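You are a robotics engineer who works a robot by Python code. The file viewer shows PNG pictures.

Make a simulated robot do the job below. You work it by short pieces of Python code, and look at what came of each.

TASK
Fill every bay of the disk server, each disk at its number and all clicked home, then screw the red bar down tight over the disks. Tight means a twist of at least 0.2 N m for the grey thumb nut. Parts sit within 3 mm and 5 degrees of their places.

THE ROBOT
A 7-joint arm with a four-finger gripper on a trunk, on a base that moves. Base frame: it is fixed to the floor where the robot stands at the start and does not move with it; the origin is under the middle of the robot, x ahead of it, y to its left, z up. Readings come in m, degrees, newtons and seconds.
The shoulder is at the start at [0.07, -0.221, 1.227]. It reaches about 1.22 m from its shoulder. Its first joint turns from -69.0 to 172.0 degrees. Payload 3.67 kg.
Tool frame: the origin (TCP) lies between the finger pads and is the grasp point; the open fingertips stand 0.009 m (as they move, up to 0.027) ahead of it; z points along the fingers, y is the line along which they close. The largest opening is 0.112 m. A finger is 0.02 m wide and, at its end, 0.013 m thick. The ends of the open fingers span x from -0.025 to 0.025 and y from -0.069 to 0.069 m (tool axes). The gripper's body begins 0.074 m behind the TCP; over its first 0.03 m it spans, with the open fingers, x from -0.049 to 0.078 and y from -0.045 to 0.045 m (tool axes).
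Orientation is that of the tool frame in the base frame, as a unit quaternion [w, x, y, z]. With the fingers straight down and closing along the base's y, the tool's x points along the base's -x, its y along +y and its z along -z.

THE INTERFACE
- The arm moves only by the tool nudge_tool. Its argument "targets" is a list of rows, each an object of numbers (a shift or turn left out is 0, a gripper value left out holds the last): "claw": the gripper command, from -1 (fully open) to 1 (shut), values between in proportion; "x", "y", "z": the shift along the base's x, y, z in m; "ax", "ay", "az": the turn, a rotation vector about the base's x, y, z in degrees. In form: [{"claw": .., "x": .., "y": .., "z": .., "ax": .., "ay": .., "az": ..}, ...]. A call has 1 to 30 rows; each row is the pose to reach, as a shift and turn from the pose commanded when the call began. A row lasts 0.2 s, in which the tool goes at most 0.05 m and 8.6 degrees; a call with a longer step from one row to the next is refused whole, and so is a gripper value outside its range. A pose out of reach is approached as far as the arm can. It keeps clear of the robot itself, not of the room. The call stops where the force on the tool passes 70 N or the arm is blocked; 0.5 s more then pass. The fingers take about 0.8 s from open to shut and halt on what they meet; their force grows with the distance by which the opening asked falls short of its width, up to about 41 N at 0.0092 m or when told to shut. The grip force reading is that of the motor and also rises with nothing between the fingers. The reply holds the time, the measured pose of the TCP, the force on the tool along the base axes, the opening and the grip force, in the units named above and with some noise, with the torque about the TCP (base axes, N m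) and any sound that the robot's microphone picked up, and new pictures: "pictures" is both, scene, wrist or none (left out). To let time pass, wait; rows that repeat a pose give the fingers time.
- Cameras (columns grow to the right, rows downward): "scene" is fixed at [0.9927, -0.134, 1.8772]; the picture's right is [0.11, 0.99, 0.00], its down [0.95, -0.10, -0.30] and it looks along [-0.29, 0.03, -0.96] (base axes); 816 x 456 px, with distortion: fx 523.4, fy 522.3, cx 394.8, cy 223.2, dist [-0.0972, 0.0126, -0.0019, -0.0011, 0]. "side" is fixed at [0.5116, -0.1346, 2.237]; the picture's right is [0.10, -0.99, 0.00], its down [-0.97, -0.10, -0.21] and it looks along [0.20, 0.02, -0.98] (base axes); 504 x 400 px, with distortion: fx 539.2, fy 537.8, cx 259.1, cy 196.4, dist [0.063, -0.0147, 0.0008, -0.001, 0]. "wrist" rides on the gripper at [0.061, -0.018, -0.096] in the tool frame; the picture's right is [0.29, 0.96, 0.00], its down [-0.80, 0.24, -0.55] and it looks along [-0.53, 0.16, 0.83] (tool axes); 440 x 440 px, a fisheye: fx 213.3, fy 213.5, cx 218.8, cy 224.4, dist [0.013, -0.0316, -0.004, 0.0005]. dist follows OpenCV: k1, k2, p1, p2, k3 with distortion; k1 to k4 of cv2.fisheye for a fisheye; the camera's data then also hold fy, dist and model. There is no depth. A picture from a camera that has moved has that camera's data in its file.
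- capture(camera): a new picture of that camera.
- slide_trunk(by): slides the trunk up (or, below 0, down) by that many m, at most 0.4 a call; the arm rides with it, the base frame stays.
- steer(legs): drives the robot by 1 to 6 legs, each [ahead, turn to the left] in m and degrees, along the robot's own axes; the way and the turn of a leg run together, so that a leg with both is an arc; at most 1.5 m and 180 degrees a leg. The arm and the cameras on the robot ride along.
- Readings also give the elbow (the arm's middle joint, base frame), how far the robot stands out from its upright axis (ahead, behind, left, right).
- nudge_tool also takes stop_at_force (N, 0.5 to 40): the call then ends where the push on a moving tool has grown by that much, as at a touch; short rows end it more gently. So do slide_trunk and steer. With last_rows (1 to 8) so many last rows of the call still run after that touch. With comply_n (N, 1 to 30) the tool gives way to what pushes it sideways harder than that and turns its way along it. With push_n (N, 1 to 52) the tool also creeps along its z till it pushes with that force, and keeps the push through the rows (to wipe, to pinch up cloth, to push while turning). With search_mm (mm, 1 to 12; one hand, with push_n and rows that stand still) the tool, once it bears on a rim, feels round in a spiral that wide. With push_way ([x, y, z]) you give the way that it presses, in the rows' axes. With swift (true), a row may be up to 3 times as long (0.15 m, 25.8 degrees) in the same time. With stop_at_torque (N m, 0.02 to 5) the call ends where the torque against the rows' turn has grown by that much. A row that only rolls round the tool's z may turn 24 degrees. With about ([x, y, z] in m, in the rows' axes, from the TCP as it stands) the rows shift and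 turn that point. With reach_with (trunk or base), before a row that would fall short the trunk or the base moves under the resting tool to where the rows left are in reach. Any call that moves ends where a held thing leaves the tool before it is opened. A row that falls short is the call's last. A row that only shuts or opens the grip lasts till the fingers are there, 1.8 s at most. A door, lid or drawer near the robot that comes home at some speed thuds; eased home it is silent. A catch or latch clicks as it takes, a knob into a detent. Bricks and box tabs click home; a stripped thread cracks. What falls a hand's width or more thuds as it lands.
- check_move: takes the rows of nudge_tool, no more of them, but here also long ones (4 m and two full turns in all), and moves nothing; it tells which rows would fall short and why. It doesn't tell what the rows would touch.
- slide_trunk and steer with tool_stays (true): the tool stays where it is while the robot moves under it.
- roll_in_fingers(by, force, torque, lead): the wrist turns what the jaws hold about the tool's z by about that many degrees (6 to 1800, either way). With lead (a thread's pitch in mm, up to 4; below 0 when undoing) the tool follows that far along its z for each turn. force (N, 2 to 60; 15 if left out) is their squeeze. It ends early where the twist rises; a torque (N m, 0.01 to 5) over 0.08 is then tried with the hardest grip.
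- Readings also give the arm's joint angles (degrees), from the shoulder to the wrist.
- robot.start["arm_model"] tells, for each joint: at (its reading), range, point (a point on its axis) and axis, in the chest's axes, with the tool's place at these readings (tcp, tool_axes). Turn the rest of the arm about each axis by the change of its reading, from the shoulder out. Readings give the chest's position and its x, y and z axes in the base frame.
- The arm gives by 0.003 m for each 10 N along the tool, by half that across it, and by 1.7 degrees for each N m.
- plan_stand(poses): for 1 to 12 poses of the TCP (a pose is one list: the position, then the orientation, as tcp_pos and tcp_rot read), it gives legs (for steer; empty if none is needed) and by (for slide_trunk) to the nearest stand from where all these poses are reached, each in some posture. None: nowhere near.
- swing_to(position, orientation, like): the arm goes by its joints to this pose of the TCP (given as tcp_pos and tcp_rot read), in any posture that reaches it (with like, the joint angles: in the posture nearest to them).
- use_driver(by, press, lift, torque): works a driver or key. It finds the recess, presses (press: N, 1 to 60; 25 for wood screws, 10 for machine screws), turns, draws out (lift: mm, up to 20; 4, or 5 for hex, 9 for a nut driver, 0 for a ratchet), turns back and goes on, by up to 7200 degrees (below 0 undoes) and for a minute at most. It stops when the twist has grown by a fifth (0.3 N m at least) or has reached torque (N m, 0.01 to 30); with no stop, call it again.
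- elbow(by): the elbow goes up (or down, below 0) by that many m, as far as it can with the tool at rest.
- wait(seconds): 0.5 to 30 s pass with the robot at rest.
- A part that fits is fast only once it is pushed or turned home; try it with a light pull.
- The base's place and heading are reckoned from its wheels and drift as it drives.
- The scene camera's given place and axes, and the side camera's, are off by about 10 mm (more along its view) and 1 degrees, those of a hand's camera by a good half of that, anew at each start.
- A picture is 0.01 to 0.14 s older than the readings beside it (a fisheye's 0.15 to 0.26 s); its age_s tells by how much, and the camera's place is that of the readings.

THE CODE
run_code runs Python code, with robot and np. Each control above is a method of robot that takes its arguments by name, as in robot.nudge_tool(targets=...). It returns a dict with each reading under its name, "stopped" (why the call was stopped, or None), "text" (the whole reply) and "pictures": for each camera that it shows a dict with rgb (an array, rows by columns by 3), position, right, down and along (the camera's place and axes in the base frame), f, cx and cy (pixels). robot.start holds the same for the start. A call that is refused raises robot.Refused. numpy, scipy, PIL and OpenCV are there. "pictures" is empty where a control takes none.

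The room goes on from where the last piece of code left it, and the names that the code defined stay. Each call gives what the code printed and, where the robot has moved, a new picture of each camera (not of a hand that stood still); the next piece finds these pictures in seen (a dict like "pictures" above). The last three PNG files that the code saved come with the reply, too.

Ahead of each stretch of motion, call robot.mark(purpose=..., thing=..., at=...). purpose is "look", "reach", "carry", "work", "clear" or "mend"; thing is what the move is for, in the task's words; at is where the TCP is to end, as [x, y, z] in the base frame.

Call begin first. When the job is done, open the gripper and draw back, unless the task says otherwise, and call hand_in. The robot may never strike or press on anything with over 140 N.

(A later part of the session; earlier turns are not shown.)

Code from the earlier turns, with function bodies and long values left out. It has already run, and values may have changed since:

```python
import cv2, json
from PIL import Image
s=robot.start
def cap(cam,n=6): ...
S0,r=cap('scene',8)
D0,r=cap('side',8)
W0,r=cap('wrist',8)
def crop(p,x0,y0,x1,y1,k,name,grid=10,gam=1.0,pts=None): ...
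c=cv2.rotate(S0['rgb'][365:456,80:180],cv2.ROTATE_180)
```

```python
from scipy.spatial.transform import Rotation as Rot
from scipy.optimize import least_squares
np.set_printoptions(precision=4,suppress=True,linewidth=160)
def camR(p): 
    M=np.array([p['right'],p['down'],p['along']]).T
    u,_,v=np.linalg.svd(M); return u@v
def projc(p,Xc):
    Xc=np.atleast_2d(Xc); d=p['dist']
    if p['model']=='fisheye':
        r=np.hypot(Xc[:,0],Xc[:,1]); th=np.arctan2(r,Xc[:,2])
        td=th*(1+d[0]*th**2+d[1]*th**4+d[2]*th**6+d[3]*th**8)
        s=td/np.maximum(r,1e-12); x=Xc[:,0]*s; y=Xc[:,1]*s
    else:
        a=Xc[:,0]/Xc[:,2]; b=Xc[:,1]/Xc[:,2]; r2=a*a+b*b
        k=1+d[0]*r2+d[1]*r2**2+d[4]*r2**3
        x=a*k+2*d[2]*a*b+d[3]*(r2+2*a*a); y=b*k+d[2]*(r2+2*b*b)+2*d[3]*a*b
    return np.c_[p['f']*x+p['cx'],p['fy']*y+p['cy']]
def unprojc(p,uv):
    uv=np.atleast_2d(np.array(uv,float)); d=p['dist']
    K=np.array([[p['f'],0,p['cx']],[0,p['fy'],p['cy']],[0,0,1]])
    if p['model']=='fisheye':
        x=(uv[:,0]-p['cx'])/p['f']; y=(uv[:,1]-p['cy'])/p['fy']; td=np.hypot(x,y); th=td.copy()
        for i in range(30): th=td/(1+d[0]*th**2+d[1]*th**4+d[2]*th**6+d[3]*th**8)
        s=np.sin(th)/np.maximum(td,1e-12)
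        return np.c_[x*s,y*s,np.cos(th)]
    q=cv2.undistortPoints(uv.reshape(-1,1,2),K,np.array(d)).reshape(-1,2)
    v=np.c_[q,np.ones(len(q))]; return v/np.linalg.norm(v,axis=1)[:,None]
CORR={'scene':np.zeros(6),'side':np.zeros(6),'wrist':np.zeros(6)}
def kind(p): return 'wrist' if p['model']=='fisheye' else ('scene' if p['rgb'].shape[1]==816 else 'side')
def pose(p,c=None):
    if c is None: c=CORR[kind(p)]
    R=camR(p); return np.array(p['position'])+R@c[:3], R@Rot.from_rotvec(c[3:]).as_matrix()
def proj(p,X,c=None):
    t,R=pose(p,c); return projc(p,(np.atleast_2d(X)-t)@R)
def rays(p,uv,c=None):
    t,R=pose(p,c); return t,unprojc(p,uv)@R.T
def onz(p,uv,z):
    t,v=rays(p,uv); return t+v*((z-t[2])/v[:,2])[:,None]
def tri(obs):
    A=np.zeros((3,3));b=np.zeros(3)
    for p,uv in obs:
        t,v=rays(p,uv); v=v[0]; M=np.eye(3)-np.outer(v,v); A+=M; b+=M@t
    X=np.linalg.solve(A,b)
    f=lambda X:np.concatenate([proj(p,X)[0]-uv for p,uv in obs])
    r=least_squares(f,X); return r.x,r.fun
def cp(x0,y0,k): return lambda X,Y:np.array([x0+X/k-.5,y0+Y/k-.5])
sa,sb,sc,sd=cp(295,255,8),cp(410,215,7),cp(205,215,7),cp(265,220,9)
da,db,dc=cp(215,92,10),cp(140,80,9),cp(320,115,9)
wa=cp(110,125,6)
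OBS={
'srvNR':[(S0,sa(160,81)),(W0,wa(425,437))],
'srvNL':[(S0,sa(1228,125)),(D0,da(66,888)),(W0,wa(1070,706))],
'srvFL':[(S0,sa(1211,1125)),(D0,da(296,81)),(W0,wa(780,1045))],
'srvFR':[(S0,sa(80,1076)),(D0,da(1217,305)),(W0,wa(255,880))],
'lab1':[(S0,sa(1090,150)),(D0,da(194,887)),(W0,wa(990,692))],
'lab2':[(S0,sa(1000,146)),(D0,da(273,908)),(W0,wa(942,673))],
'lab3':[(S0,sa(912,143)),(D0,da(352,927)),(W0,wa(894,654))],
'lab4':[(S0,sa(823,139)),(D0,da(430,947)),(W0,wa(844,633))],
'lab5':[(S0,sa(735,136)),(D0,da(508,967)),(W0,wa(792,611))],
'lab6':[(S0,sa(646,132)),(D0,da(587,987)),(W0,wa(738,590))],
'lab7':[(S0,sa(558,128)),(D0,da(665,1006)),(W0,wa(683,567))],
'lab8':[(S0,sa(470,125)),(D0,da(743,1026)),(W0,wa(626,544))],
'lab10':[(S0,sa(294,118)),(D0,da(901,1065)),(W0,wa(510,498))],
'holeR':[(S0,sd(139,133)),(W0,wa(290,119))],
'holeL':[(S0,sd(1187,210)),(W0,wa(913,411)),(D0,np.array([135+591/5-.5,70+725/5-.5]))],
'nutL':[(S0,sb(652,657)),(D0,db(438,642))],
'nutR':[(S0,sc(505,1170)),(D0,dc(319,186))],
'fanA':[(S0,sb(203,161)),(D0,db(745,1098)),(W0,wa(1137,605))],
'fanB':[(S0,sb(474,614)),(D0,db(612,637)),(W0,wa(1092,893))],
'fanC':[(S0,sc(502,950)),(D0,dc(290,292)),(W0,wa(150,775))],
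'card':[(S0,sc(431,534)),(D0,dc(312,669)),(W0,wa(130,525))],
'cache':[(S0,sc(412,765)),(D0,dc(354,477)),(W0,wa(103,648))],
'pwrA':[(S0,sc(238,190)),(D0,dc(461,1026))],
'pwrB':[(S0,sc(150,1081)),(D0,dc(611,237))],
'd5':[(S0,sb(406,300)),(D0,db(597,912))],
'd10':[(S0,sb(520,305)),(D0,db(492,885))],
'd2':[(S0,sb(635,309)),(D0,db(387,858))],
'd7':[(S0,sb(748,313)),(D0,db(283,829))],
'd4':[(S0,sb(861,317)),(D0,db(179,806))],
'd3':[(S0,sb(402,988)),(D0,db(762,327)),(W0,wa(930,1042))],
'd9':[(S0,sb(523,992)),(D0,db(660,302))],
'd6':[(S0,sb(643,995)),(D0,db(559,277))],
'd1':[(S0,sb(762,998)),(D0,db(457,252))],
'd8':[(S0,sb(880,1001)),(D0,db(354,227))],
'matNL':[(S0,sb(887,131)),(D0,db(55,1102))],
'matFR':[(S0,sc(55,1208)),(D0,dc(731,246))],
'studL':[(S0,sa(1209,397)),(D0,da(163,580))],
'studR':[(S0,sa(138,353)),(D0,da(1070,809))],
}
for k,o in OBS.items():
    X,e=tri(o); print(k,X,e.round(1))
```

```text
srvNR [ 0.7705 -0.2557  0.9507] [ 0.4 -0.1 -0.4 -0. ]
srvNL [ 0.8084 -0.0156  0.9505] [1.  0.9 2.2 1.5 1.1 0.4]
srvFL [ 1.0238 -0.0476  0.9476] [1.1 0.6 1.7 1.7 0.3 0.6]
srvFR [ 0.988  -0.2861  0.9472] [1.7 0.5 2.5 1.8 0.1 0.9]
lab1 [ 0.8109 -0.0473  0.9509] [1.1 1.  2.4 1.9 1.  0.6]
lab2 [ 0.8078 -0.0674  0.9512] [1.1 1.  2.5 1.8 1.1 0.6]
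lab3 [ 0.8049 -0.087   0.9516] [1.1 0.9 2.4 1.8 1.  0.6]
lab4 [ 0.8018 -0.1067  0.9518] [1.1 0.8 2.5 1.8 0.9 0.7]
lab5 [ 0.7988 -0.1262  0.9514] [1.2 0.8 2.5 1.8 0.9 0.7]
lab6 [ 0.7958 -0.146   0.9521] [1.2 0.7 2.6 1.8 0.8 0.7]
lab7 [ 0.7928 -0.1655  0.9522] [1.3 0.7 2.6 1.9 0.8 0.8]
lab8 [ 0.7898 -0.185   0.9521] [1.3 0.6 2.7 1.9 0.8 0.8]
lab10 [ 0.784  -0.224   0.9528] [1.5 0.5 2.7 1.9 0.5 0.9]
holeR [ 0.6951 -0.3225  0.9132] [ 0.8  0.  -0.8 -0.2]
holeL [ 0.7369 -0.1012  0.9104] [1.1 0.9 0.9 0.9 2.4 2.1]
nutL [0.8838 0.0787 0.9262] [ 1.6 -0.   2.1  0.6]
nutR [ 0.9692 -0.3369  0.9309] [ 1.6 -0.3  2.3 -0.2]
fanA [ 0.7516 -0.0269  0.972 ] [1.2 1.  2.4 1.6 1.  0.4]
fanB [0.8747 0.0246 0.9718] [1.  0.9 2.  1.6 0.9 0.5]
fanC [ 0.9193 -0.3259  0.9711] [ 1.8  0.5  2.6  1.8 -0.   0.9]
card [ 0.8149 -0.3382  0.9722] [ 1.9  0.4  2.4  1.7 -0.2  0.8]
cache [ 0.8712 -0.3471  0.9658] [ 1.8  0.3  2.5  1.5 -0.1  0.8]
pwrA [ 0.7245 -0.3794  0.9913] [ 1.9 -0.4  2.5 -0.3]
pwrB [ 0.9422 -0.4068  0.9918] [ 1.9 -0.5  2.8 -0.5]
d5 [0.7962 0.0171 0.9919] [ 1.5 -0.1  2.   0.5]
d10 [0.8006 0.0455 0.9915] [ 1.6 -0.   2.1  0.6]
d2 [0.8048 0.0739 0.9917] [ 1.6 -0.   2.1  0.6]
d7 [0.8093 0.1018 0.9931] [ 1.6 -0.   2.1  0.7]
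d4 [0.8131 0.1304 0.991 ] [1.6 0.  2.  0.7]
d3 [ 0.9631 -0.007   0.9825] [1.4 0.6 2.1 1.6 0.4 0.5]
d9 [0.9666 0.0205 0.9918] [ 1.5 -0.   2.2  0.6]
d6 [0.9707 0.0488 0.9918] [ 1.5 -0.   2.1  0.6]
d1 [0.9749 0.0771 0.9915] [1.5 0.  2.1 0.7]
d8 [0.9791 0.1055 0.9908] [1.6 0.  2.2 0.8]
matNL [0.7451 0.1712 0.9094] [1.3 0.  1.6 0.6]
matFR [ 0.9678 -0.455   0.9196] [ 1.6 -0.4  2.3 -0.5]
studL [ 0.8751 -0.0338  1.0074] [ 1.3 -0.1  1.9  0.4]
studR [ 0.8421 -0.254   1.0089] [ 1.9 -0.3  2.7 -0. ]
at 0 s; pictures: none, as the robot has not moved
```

```python
OBS['d3']=OBS['d3'][:2]
def bundle(OBS,extra=None,sig=0.4):
    names=list(OBS); X0=np.array([tri(OBS[n])[0] for n in names])
    ks=['scene','side','wrist']
    pri=np.r_[[.006,.006,.012],[np.radians(.7)]*3,[.006,.006,.012],[np.radians(.7)]*3,[.003,.003,.005],[np.radians(.4)]*3]
    def f(v):
        c={k:v[6*i:6*i+6] for i,k in enumerate(ks)}; X=v[18:].reshape(-1,3); r=[v[:18]/pri]
        for n,x in zip(names,X):
            for p,uv in OBS[n]: r.append((proj(p,x,c[kind(p)])[0]-uv)/sig)
        if extra: r.append(extra(dict(zip(names,X)),c))
        return np.concatenate(r)
    r=least_squares(f,np.r_[np.concatenate([CORR[k] for k in ks]),X0.ravel()],loss='soft_l1',x_scale=1e-3)
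    for i,k in enumerate(ks): CORR[k]=r.x[6*i:6*i+6]
    return dict(zip(names,r.x[18:].reshape(-1,3))),r
def lev(P,c):
    r=[]
    for g in (['srvNR','srvNL','srvFL','srvFR'],['lab%d'%i for i in (1,2,3,4,5,6,7,8,10)],['holeR','holeL'],['nutL','nutR'],['fanA','fanB','fanC'],['pwrA','pwrB'],['d%d'%i for i in range(1,11)],['studL','studR']):
        z=np.array([P[n][2] for n in g]); r+=list((z-z.mean())/.0005)
    return np.array(r)
P,r=bundle(OBS,lev)
print({k:(v[:3],np.degrees(v[3:])) for k,v in CORR.items()})
for k,o in OBS.items(): print(k,P[k],np.concatenate([proj(p,P[k])[0]-uv for p,uv in o]).round(1))
```

```text
{'scene': (array([0.0003, 0.0008, 0.0051]), array([-0.261 , -0.0303,  0.0273])), 'side': (array([ 0.0026, -0.0018, -0.0026]), array([-0.2284,  0.2693, -0.0822])), 'wrist': (array([ 0.0006, -0.0003, -0.0008]), array([-0.1112, -0.3462, -0.182 ]))}
srvNR [ 0.7742 -0.257   0.946 ] [-0. -0.  0.  0.]
srvNL [ 0.8104 -0.018   0.9461] [-0.   0.1 -0.1 -0.2 -0.  -0.4]
srvFL [ 1.0257 -0.0505  0.946 ] [-0.1 -0.1 -0.5 -0.  -0.2  0.1]
srvFR [ 0.9903 -0.289   0.9459] [-0.  -0.   0.   0.1 -0.   0.2]
lab1 [ 0.8129 -0.0499  0.9479] [-0.   0.   0.1  0.1  0.1  0.1]
lab2 [ 0.8099 -0.0699  0.9479] [-0.   0.   0.1 -0.   0.2 -0. ]
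lab3 [ 0.8071 -0.0895  0.948 ] [-0.   0.1  0.  -0.   0.1 -0.1]
lab4 [ 0.804  -0.1092  0.948 ] [ 0.   0.1  0.   0.   0.  -0. ]
lab5 [ 0.801  -0.1288  0.9479] [-0.  -0.   0.   0.   0.   0.1]
lab6 [ 0.7981 -0.1485  0.948 ] [ 0.   0.   0.  -0.   0.  -0.1]
lab7 [ 0.7951 -0.1681  0.948 ] [0.  0.  0.1 0.1 0.  0. ]
lab8 [ 0.7922 -0.1877  0.9479] [ 0.  -0.   0.1  0.1  0.1  0.1]
lab10 [ 0.7865 -0.227   0.948 ] [ 0.1  0.   0.1  0.1 -0.   0. ]
holeR [ 0.6981 -0.3249  0.9055] [ 0.   0.1 -0.  -0.1]
holeL [ 0.7389 -0.1038  0.9055] [-0.   0.  -0.1  0.2 -0.   0.4]
nutL [0.886  0.0772 0.9114] [ 0.1 -0.   0.1  0. ]
nutR [ 0.9727 -0.3436  0.9114] [-0.  0. -0.  0.]
fanA [ 0.7534 -0.0294  0.9689] [ 0.1 -0.2  0.  -0.2 -0.2 -0. ]
fanB [0.8767 0.0219 0.969 ] [-0.1 -0.  -0.2 -0.2 -0.  -0.1]
fanC [ 0.9217 -0.329   0.9689] [-0.  0. -0.  0.  0.  0.]
card [ 0.8175 -0.3418  0.9681] [-0.   0.  -0.2 -0.  -0.1 -0. ]
cache [ 0.8738 -0.3505  0.9628] [-0.1 -0.1 -0.1 -0.2  0.  -0.1]
pwrA [ 0.7243 -0.3869  0.9729] [-0. -0. -0. -0.]
pwrB [ 0.9452 -0.4146  0.9729] [ 0.2 -0.   0.3  0. ]
d5 [0.7976 0.0151 0.9786] [-0.1 -0.1 -0.  -0.1]
d10 [0.802  0.0435 0.9786] [ 0.  -0.1  0.  -0.1]
d2 [0.8063 0.0723 0.9786] [ 0.  -0.1  0.  -0.1]
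d7 [0.8108 0.1006 0.9786] [0.1 0.1 0.1 0.2]
d4 [0.8148 0.1291 0.9786] [ 0.1 -0.1  0.1 -0.1]
d3 [ 0.9653 -0.0099  0.9786] [0.1 0.  0.1 0.1]
d9 [0.9695 0.0188 0.9786] [0.  0.  0.  0.1]
d6 [0.9737 0.0473 0.9786] [-0.   0.1 -0.1  0.1]
d1 [0.9778 0.0757 0.9786] [-0.   0.1 -0.   0.1]
d8 [0.982  0.1042 0.9786] [0.1 0.  0.1 0.1]
matNL [0.746  0.1706 0.8931] [-0.2 -0.  -0.3 -0.1]
matFR [ 0.9714 -0.4644  0.8981] [-0.  0. -0.  0.]
studL [ 0.8771 -0.0361  0.9934] [-0.2  0.  -0.3 -0. ]
studR [ 0.8436 -0.2589  0.9933] [ 0.2 -0.1  0.3 -0.1]
at 0 s; pictures: none, as the robot has not moved
```

```python
crop(S0,230,60,380,170,8,'a.png',gam=.6)
crop(W0,0,60,440,400,3,'b.png',gam=.6,grid=20)
crop(D0,255,195,360,270,10,'c.png',gam=.6)
```

```text
at 0 s; pictures: a.png, b.png, c.png
```

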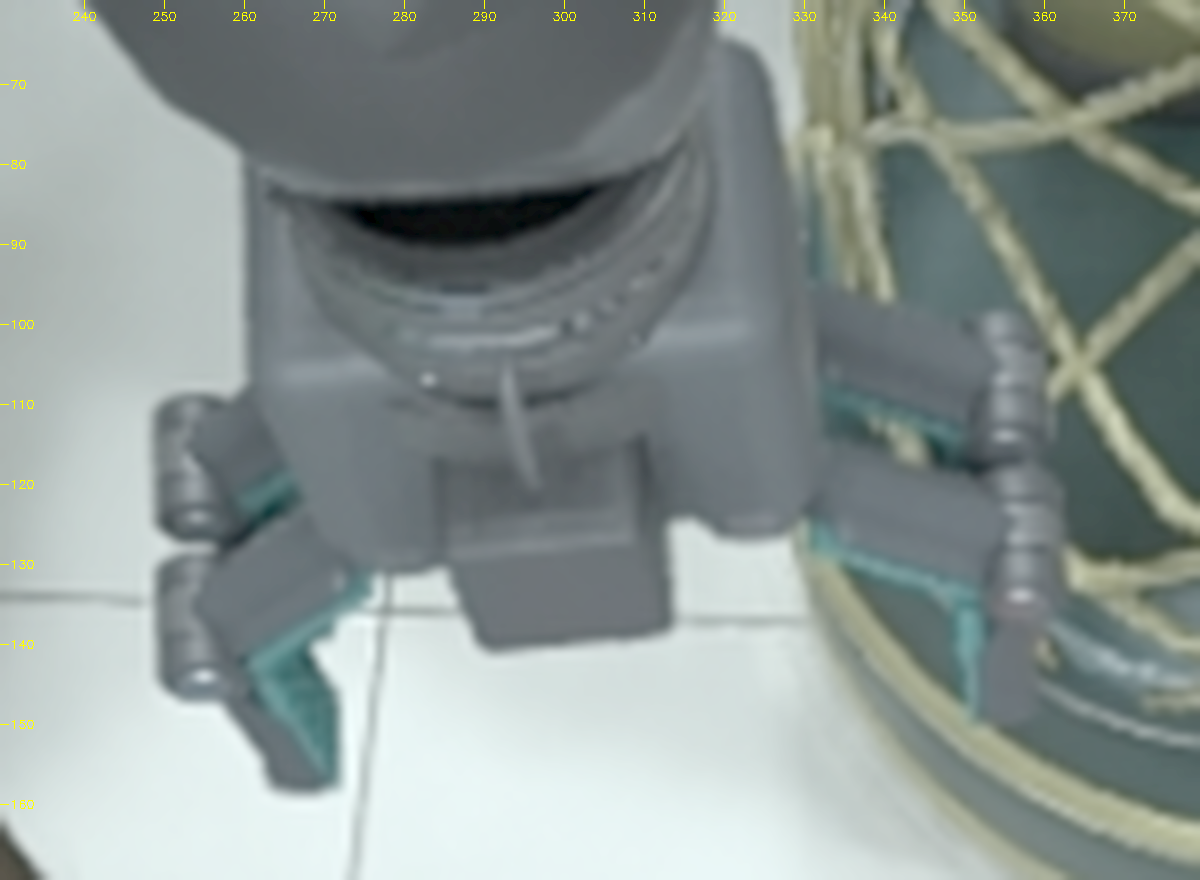

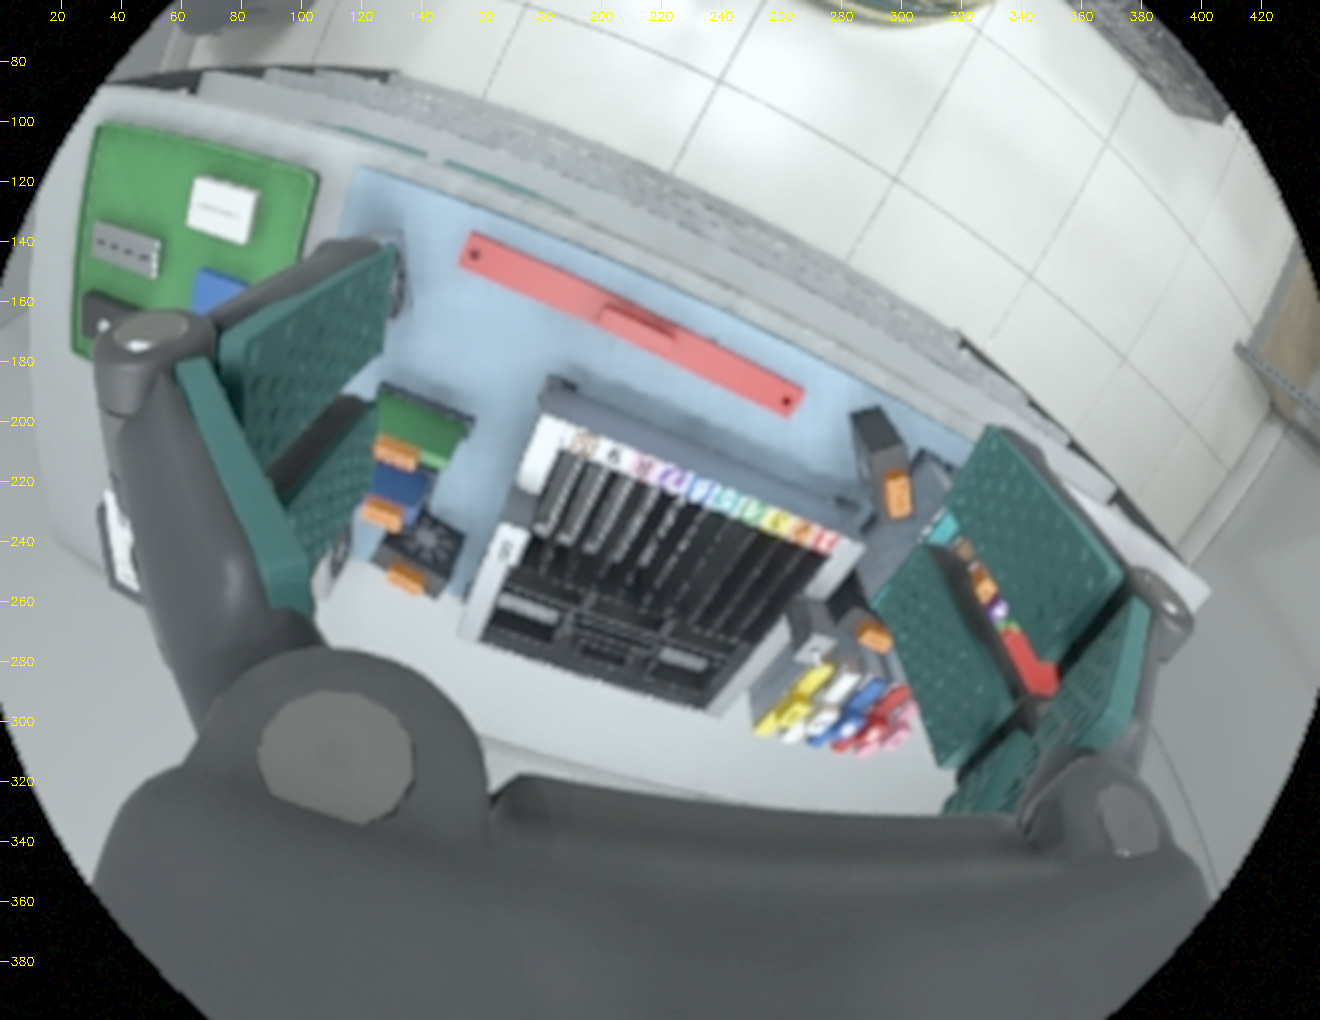

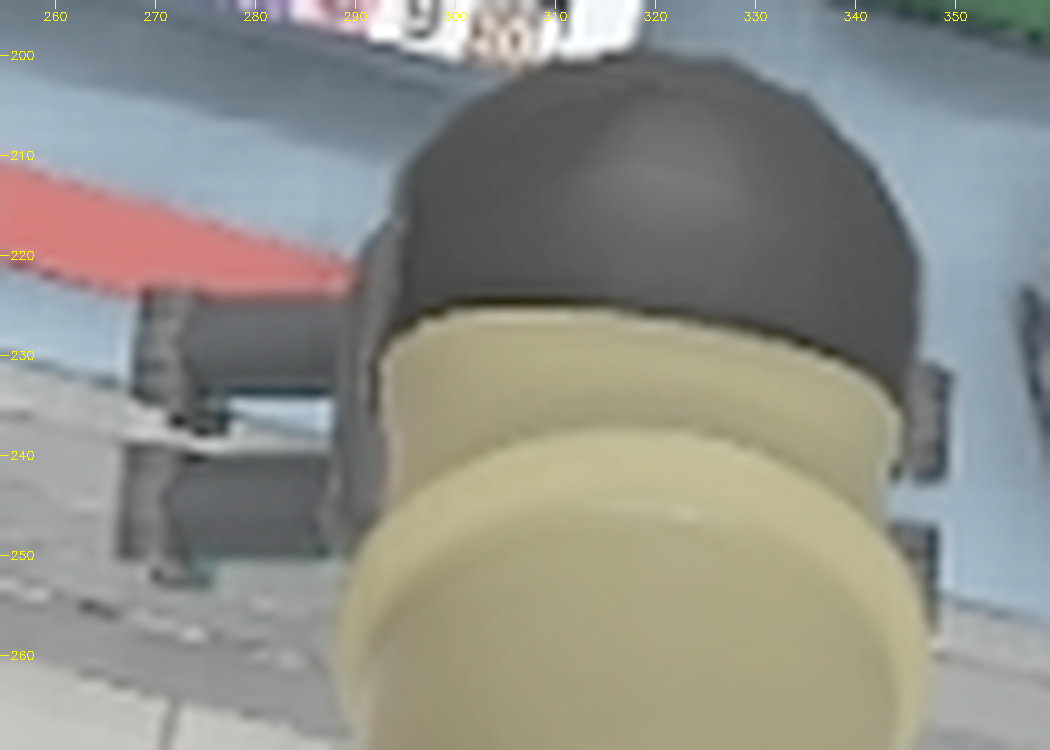

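```python
def qR(q): return Rot.from_quat([q[1],q[2],q[3],q[0]]).as_matrix()
T0=np.array(s['tcp_pos']); R0=qR(s['tcp_rot'])
wb=cp(0,60,3)
t,R=pose(W0); tc=R0.T@(t-T0); Rc=R0.T@R
print(tc,Rc)
for nm,uv,y in [('R near tip out',wb(990,427),.056),('R near tip in',wb(918,538),.056),('R far tip in',wb(932,545),.056),('R far in2',wb(872,604),.056),('L tip out',wb(392,245),-.056),('L tip in',wb(380,352),-.056),('R base out',wb(1122,575),.056),('R base far',wb(942,765),.056)]:
    v=Rc@unprojc(W0,uv)[0]; print(nm,tc+v*(y-tc[1])/v[1])
# server frame
a=P['lab1']-P['lab10']; yaw=np.arctan2(-a[0],a[1]); print(np.degrees(yaw))
O=(P['srvNR']+P['srvNL']+P['srvFL']+P['srvFR'])/4; O[2]=0
def setframe(O_,yaw_):
    global O,yaw,U,V,RS
    O=np.array(O_);yaw=yaw_;U=np.array([np.cos(yaw),np.sin(yaw),0]);V=np.array([-np.sin(yaw),np.cos(yaw),0]);RS=np.array([U,V,[0,0,1]]).T
setframe(O,yaw)
toS=lambda X:(np.array(X)-O)@RS
toB=lambda X:np.array(X)@RS.T+O
for k in P: print(k,toS(P[k]))
def ortho(p,z,u0,u1,v0,v1,res=.00025,name=None,gam=.7,grid=.01):
    us=np.arange(u1,u0,-res); vs=np.arange(v1,v0,-res)
    VV,UU=np.meshgrid(vs,us); X=toB(np.c_[UU.ravel(),VV.ravel(),np.full(UU.size,z)])
    q=proj(p,X).astype(np.float32)
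    im=cv2.remap(p['rgb'],q[:,0].reshape(UU.shape),q[:,1].reshape(UU.shape),cv2.INTER_LANCZOS4)
    im=np.ascontiguousarray((255*(im/255.)**gam).astype(np.uint8))
    if grid:
        for v in np.arange(np.ceil(v0/grid),v1/grid)*grid:
            X=int(round((v1-v)/res)); cv2.line(im,(X,0),(X,8),(255,255,0),1); cv2.putText(im,'%d'%round(v*1000),(X-12,20),0,.35,(255,255,0),1)
        for u in np.arange(np.ceil(u0/grid),u1/grid)*grid:
            Y=int(round((u1-u)/res)); cv2.line(im,(0,Y),(8,Y),(255,255,0),1); cv2.putText(im,'%d'%round(u*1000),(10,Y+4),0,.35,(255,255,0),1)
    if name: Image.fromarray(im).save(name)
    return im
ortho(S0,.946,-.125,.125,-.135,.135,.0002,'a.png');ortho(D0,.946,-.125,.125,-.135,.135,.0002,'b.png');ortho(W0,.946,-.125,.125,-.135,.135,.0002,'c.png',gam=.5);
```

```text
[ 0.0616 -0.0177 -0.0979] [[ 0.2867 -0.7942 -0.5358]
 [ 0.958   0.242   0.154 ]
 [ 0.0074 -0.5574  0.8302]]
R near tip out [0.0311 0.056  0.0003]
R near tip in [0.0023 0.056  0.0022]
R far tip in [ 0.0048  0.056  -0.0032]
R far in2 [-0.0182  0.056   0.0034]
L tip out [ 0.0307 -0.056   0.0048]
L tip in [ 0.0101 -0.056   0.0054]
R base out [ 0.0334  0.056  -0.0453]
R base far [-0.0136  0.056  -0.0431]
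-8.497667463348511
srvNR [-0.1093 -0.1208  0.946 ]
srvNL [-0.1088  0.1208  0.9461]
srvFL [0.109  0.1206 0.946 ]
srvFR [ 0.1091 -0.1206  0.9459]
lab1 [-0.1016  0.0897  0.9479]
lab2 [-0.1016  0.0694  0.9479]
lab3 [-0.1015  0.0497  0.948 ]
lab4 [-0.1017  0.0298  0.948 ]
lab5 [-0.1017  0.0099  0.9479]
lab6 [-0.1017 -0.01    0.948 ]
lab7 [-0.1018 -0.0298  0.948 ]
lab8 [-0.1017 -0.0497  0.9479]
lab10 [-0.1016 -0.0893  0.948 ]
holeR [-0.1745 -0.1992  0.9055]
holeL [-0.1669  0.0254  0.9055]
nutL [-0.0481  0.2262  0.9114]
nutR [ 0.0998 -0.1772  0.9114]
fanA [-0.1635  0.1011  0.9689]
fanB [-0.0492  0.1701  0.969 ]
fanC [ 0.0473 -0.1702  0.9689]
card [-0.0539 -0.1983  0.9681]
cache [ 0.003  -0.1986  0.9628]
pwrA [-0.1395 -0.2566  0.9729]
pwrB [ 0.0831 -0.2514  0.9729]
d5 [-0.1263  0.1517  0.9786]
d10 [-0.1262  0.1805  0.9786]
d2 [-0.1262  0.2096  0.9786]
d7 [-0.1259  0.2383  0.9786]
d4 [-0.1262  0.267   0.9786]
d3 [0.0432 0.1518 0.9786]
d9 [0.0431 0.1808 0.9786]
d6 [0.043  0.2095 0.9786]
d1 [0.0429 0.2383 0.9786]
d8 [0.0428 0.2671 0.9786]
matNL [-0.2003  0.2979  0.8931]
matFR [ 0.1164 -0.2968  0.8981]
studL [-0.0401  0.1129  0.9934]
studR [-0.0404 -0.1124  0.9933]
at 0 s; pictures: a.png, b.png, c.png
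```

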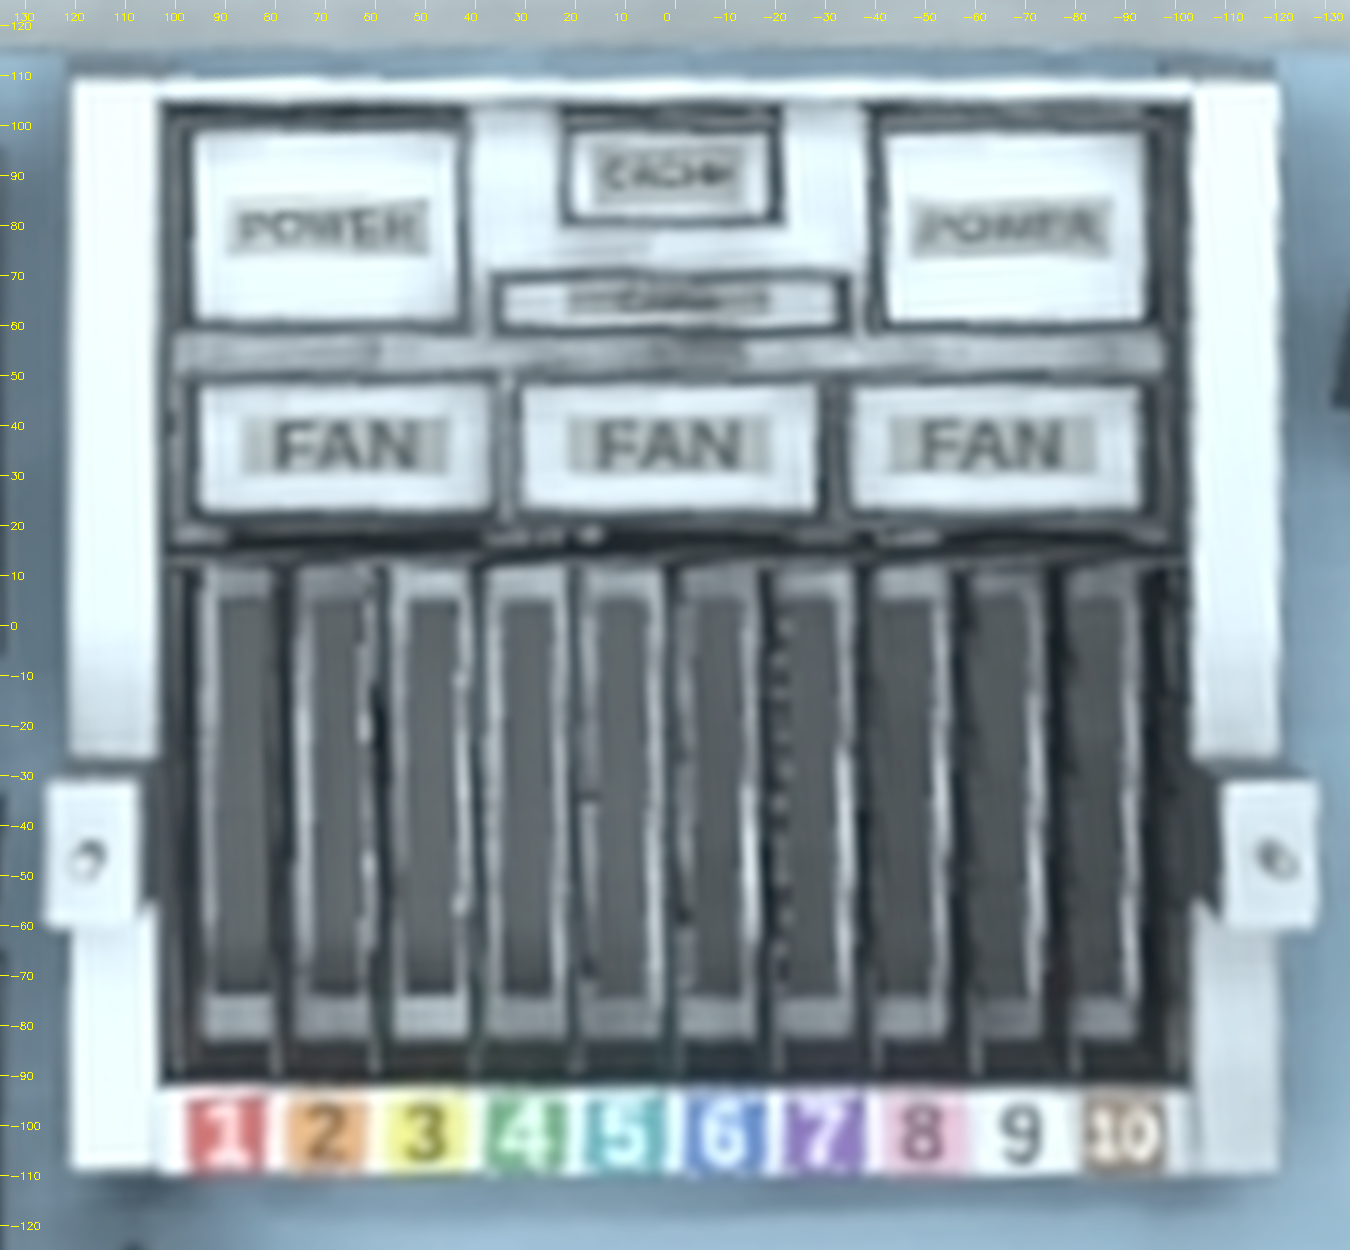

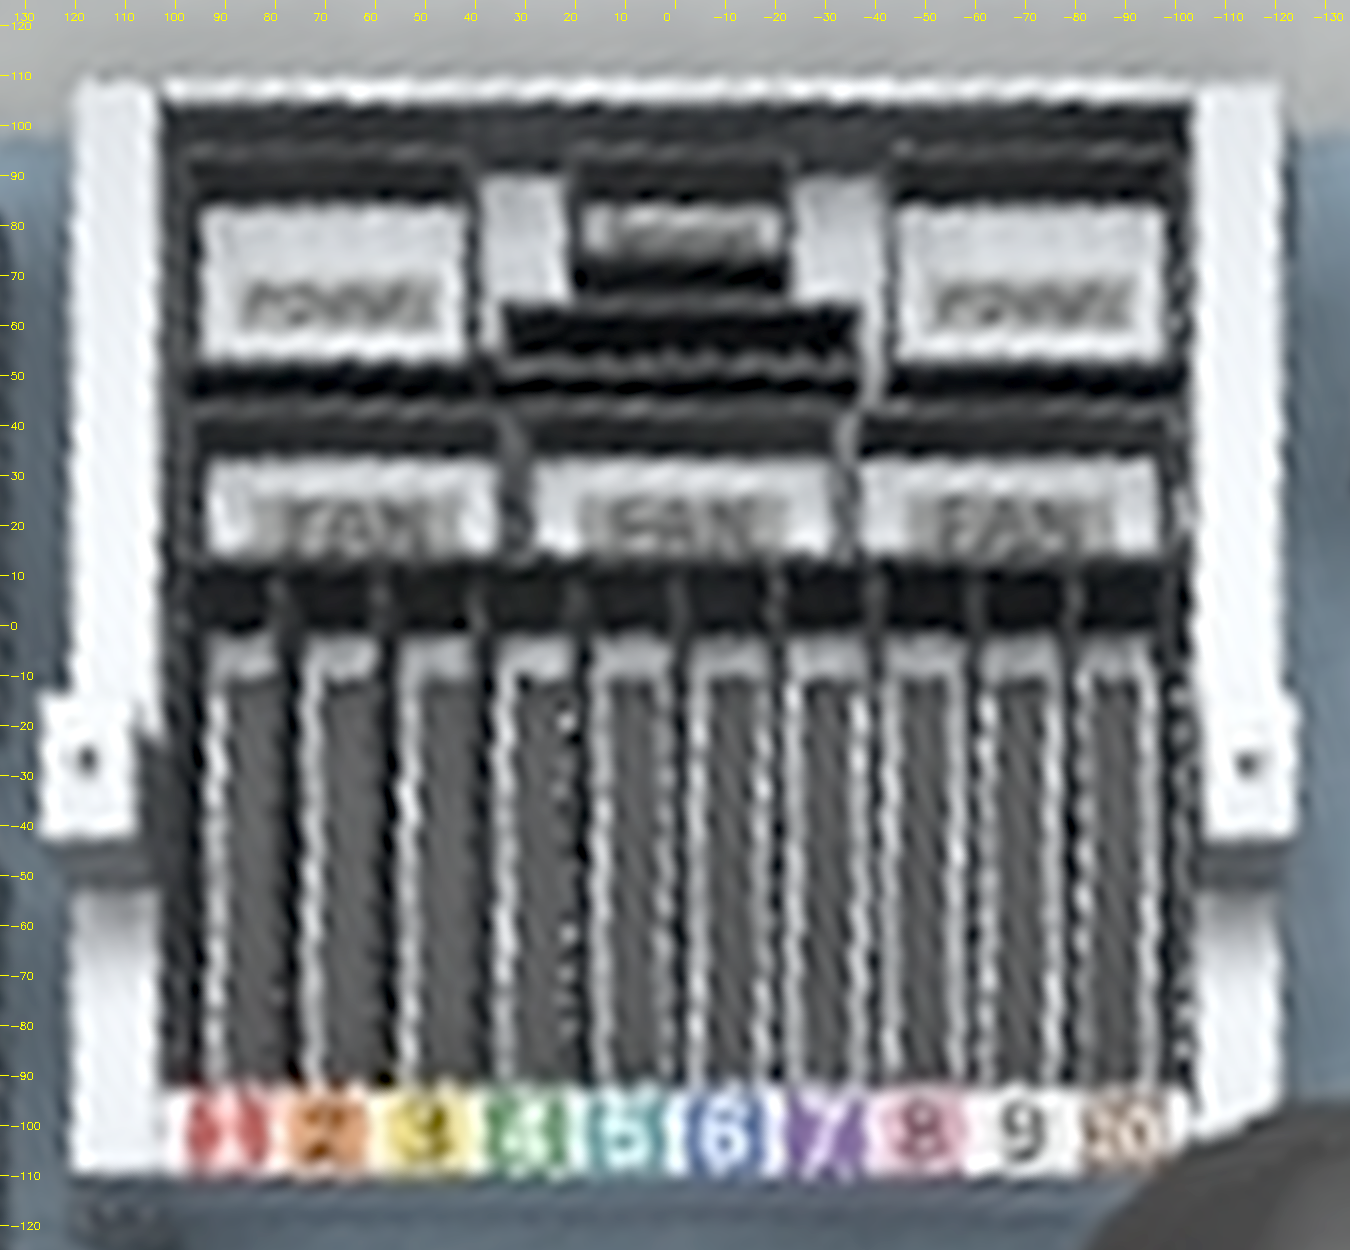

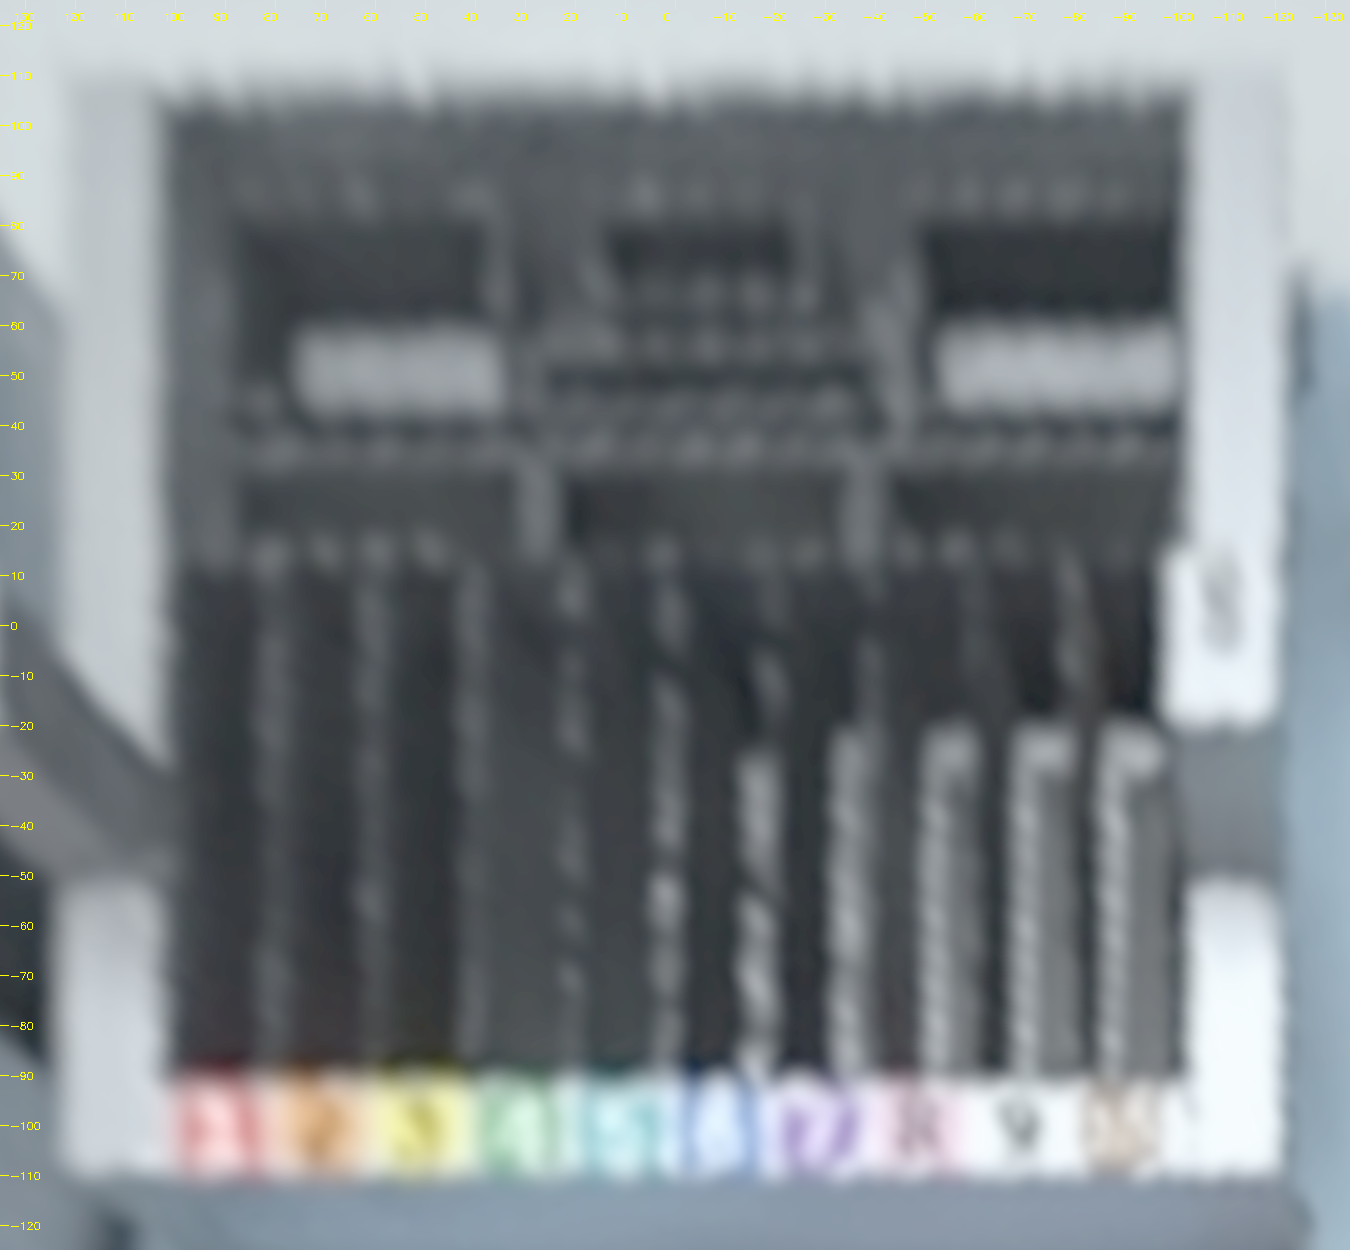

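```python
def oinv(p,z,u1,v1,res):
    return lambda X,Y: proj(p,toB([u1-Y*res,v1-X*res,z]))[0]
oS=oinv(S0,.946,.125,.135,.0002); oD=oinv(D0,.946,.125,.135,.0002); oW=oinv(W0,.946,.125,.135,.0002)
M={
'pwrLfloorFL':[(S0,oS(194,130)),(D0,oD(201,205))],
'pwrLfloorFR':[(S0,oS(457,130)),(D0,oD(466,205))],
'pwrLlab':[(S0,oS(328,227)),(D0,oD(340,304))],
'pwrRlab':[(S0,oS(1012,228)),(D0,oD(1032,304))],
'fanMfloorFL':[(S0,oS(523,384)),(D0,oD(534,458))],
'fanMlab':[(S0,oS(669,445)),(D0,oD(682,522))],
'postL_NL':[(S0,oS(46,928)),(D0,oD(43,836))],
'postR_NR':[(S0,oS(1318,928)),(D0,oD(1297,836))],
'postR_NL':[(S0,oS(1223,928)),(D0,oD(1205,836)),(W0,oW(1163,725))],
'd5 NL':[(S0,sb(424,121)),(D0,db(527,1091))],
'd5 FR':[(S0,sb(365,505)),(D0,db(684,755))],
'd3 FR':[(S0,sb(359,1201)),(D0,db(843,181))],
'd3 NR':[(S0,sb(360,782)),(D0,db(749,524))],
'd3 NL':[(S0,sb(428,782)),(D0,db(692,512))],
'd8 FL':[(S0,sb(898,1213)),(D0,db(384,74))],
'd4 NL':[(S0,sb(865,144)),(D0,db(114,987))],
'pwrB1':[(S0,sc(89,978)),(D0,dc(667,349))],
'pwrB2':[(S0,sc(239,962)),(D0,dc(531,343))],
'pwrB3':[(S0,sc(252,1184)),(D0,dc(538,152))],
'pwrB4':[(S0,sc(101,1198)),(D0,dc(676,158))],
'pwrA1':[(S0,sc(155,138)),(D0,dc(541,1113))],
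'pwrA2':[(S0,sc(286,85)),(D0,dc(406,1146))],
'pwrA3':[(S0,sc(353,264)),(D0,dc(359,945))],
'pwrA4':[(S0,sc(219,319)),(D0,dc(493,923))],
'fanC1':[(S0,sc(413,873)),(D0,dc(365,390))],
'fanC2':[(S0,sc(641,937)),(D0,dc(167,297))],
'fanC3':[(S0,sc(611,1033)),(D0,dc(206,225))],
'fanC4':[(S0,sc(385,967)),(D0,dc(400,319))],
'fanA1':[(S0,sb(157,62)),(D0,db(773,1220))],
'fanA2':[(S0,sb(309,228)),(D0,db(661,1032))],
'fanA3':[(S0,sb(240,290)),(D0,db(733,994))],
'fanA4':[(S0,sb(89,124)),(D0,db(845,1182))],
'card1':[(S0,sc(312,521)),(D0,dc(420,722))],
'card2':[(S0,sc(577,534)),(D0,dc(176,662))],
'barNL':[(S0,sd(1231,161)),(W0,wa(950,388))],
'barNR':[(S0,sd(107,76)),(W0,wa(285,72))],
'barH_FL':[(S0,sd(773,195)),(W0,wa(683,316))],
'barH_FR':[(S0,sd(538,179)),(W0,wa(538,250))],
}
for k,o in M.items():
    X,e=tri(o); print(k,toS(X),e.round(1))
a=ortho(S0,.958,-.2,.125,-.31,-.12,.00025);b=ortho(D0,.958,-.2,.125,-.31,-.12,.00025)
Image.fromarray(np.hstack([a,b])).save('a.png')
a=ortho(S0,.962,-.21,.125,.06,.3,.0003);b=ortho(D0,.962,-.21,.125,.06,.3,.0003)
Image.fromarray(np.hstack([a,b])).save('b.png')
```

```text
pwrLfloorFL [0.0995 0.0992 0.9033] [ 0. -0.  0.  0.]
pwrLfloorFR [0.0995 0.0442 0.9034] [ 0.1 -0.   0.1  0. ]
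pwrLlab [0.0792 0.0709 0.9026] [-0.1  0.  -0.1 -0. ]
pwrRlab [ 0.079  -0.0722  0.9031] [-0.1  0.  -0.1  0. ]
fanMfloorFL [0.0465 0.0303 0.9056] [ 0. -0.  0.  0.]
fanMlab [ 0.0337 -0.0002  0.9044] [ 0. -0.  0.  0.]
postL_NL [-0.0537  0.1213  0.9892] [-0.1  0.  -0.2 -0. ]
postR_NR [-0.0537 -0.1213  0.9889] [-0.1  0.  -0.2  0. ]
postR_NL [-0.0538 -0.1026  0.9889] [ 0.2 -0.1 -0.5 -0.  -0.7 -0.1]
d5 NL [-0.1764  0.1579  0.9676] [ 0. -0.  0.  0.]
d5 FR [-0.076   0.143   0.9663] [-0.2  0.  -0.3 -0.1]
d3 FR [0.093 0.143 0.97 ] [-0.1  0.  -0.1 -0. ]
d3 NR [-0.0073  0.143   0.9631] [-0.  0. -0. -0.]
d3 NL [-0.0079  0.1596  0.9629] [-0.2  0.  -0.2 -0.1]
d8 FL [0.0923 0.2738 0.9667] [0.2 0.  0.3 0.1]
d4 NL [-0.1759  0.2734  0.9634] [-0. -0. -0. -0.]
pwrB1 [ 0.0593 -0.2735  0.962 ] [-0.1  0.  -0.1  0. ]
pwrB2 [ 0.0532 -0.2379  0.9578] [-0.1  0.  -0.2  0. ]
pwrB3 [ 0.106  -0.2278  0.9613] [-0.1  0.  -0.2  0. ]
pwrB4 [ 0.1115 -0.2633  0.966 ] [-0.3  0.1 -0.5  0.1]
pwrA1 [-0.155  -0.2836  0.9627] [-0.  0. -0.  0.]
pwrA2 [-0.1719 -0.2518  0.9591] [ 0.  -0.   0.1 -0. ]
pwrA3 [-0.1234 -0.2273  0.9638] [-0.1  0.  -0.1  0. ]
pwrA4 [-0.108  -0.2611  0.9611] [-0.  0. -0.  0.]
fanC1 [ 0.0292 -0.197   0.9568] [-0.1  0.  -0.1  0. ]
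fanC2 [ 0.0418 -0.139   0.9564] [-0.  0. -0.  0.]
fanC3 [ 0.0653 -0.1448  0.9545] [-0.1  0.  -0.1  0. ]
fanC4 [ 0.0523 -0.2023  0.9541] [-0.1  0.  -0.1  0. ]
fanA1 [-0.1925  0.0882  0.9577] [-0.6  0.  -0.8 -0.1]
fanA2 [-0.1498  0.1295  0.9559] [-0.1  0.  -0.1 -0. ]
fanA3 [-0.1338  0.1129  0.9513] [ 0.3 -0.   0.4  0.1]
fanA4 [-0.1766  0.0717  0.9519] [-0.3  0.  -0.4 -0.1]
card1 [-0.0577 -0.232   0.9563] [ 0.1 -0.   0.2 -0. ]
card2 [-0.0578 -0.1644  0.9549] [-0.  0. -0.  0.]
barNL [-0.1792  0.0343  0.901 ] [-0.1  0.   0.1 -0. ]
barNR [-0.1875 -0.2071  0.9038] [ 0.4  0.  -0.4 -0.1]
barH_FL [-0.1655 -0.0612  0.9111] [ 0.5 -0.2 -0.5 -0. ]
barH_FR [-0.1667 -0.1114  0.9112] [ 0.3 -0.1 -0.3 -0. ]
at 0 s; pictures: a.png, b.png
```

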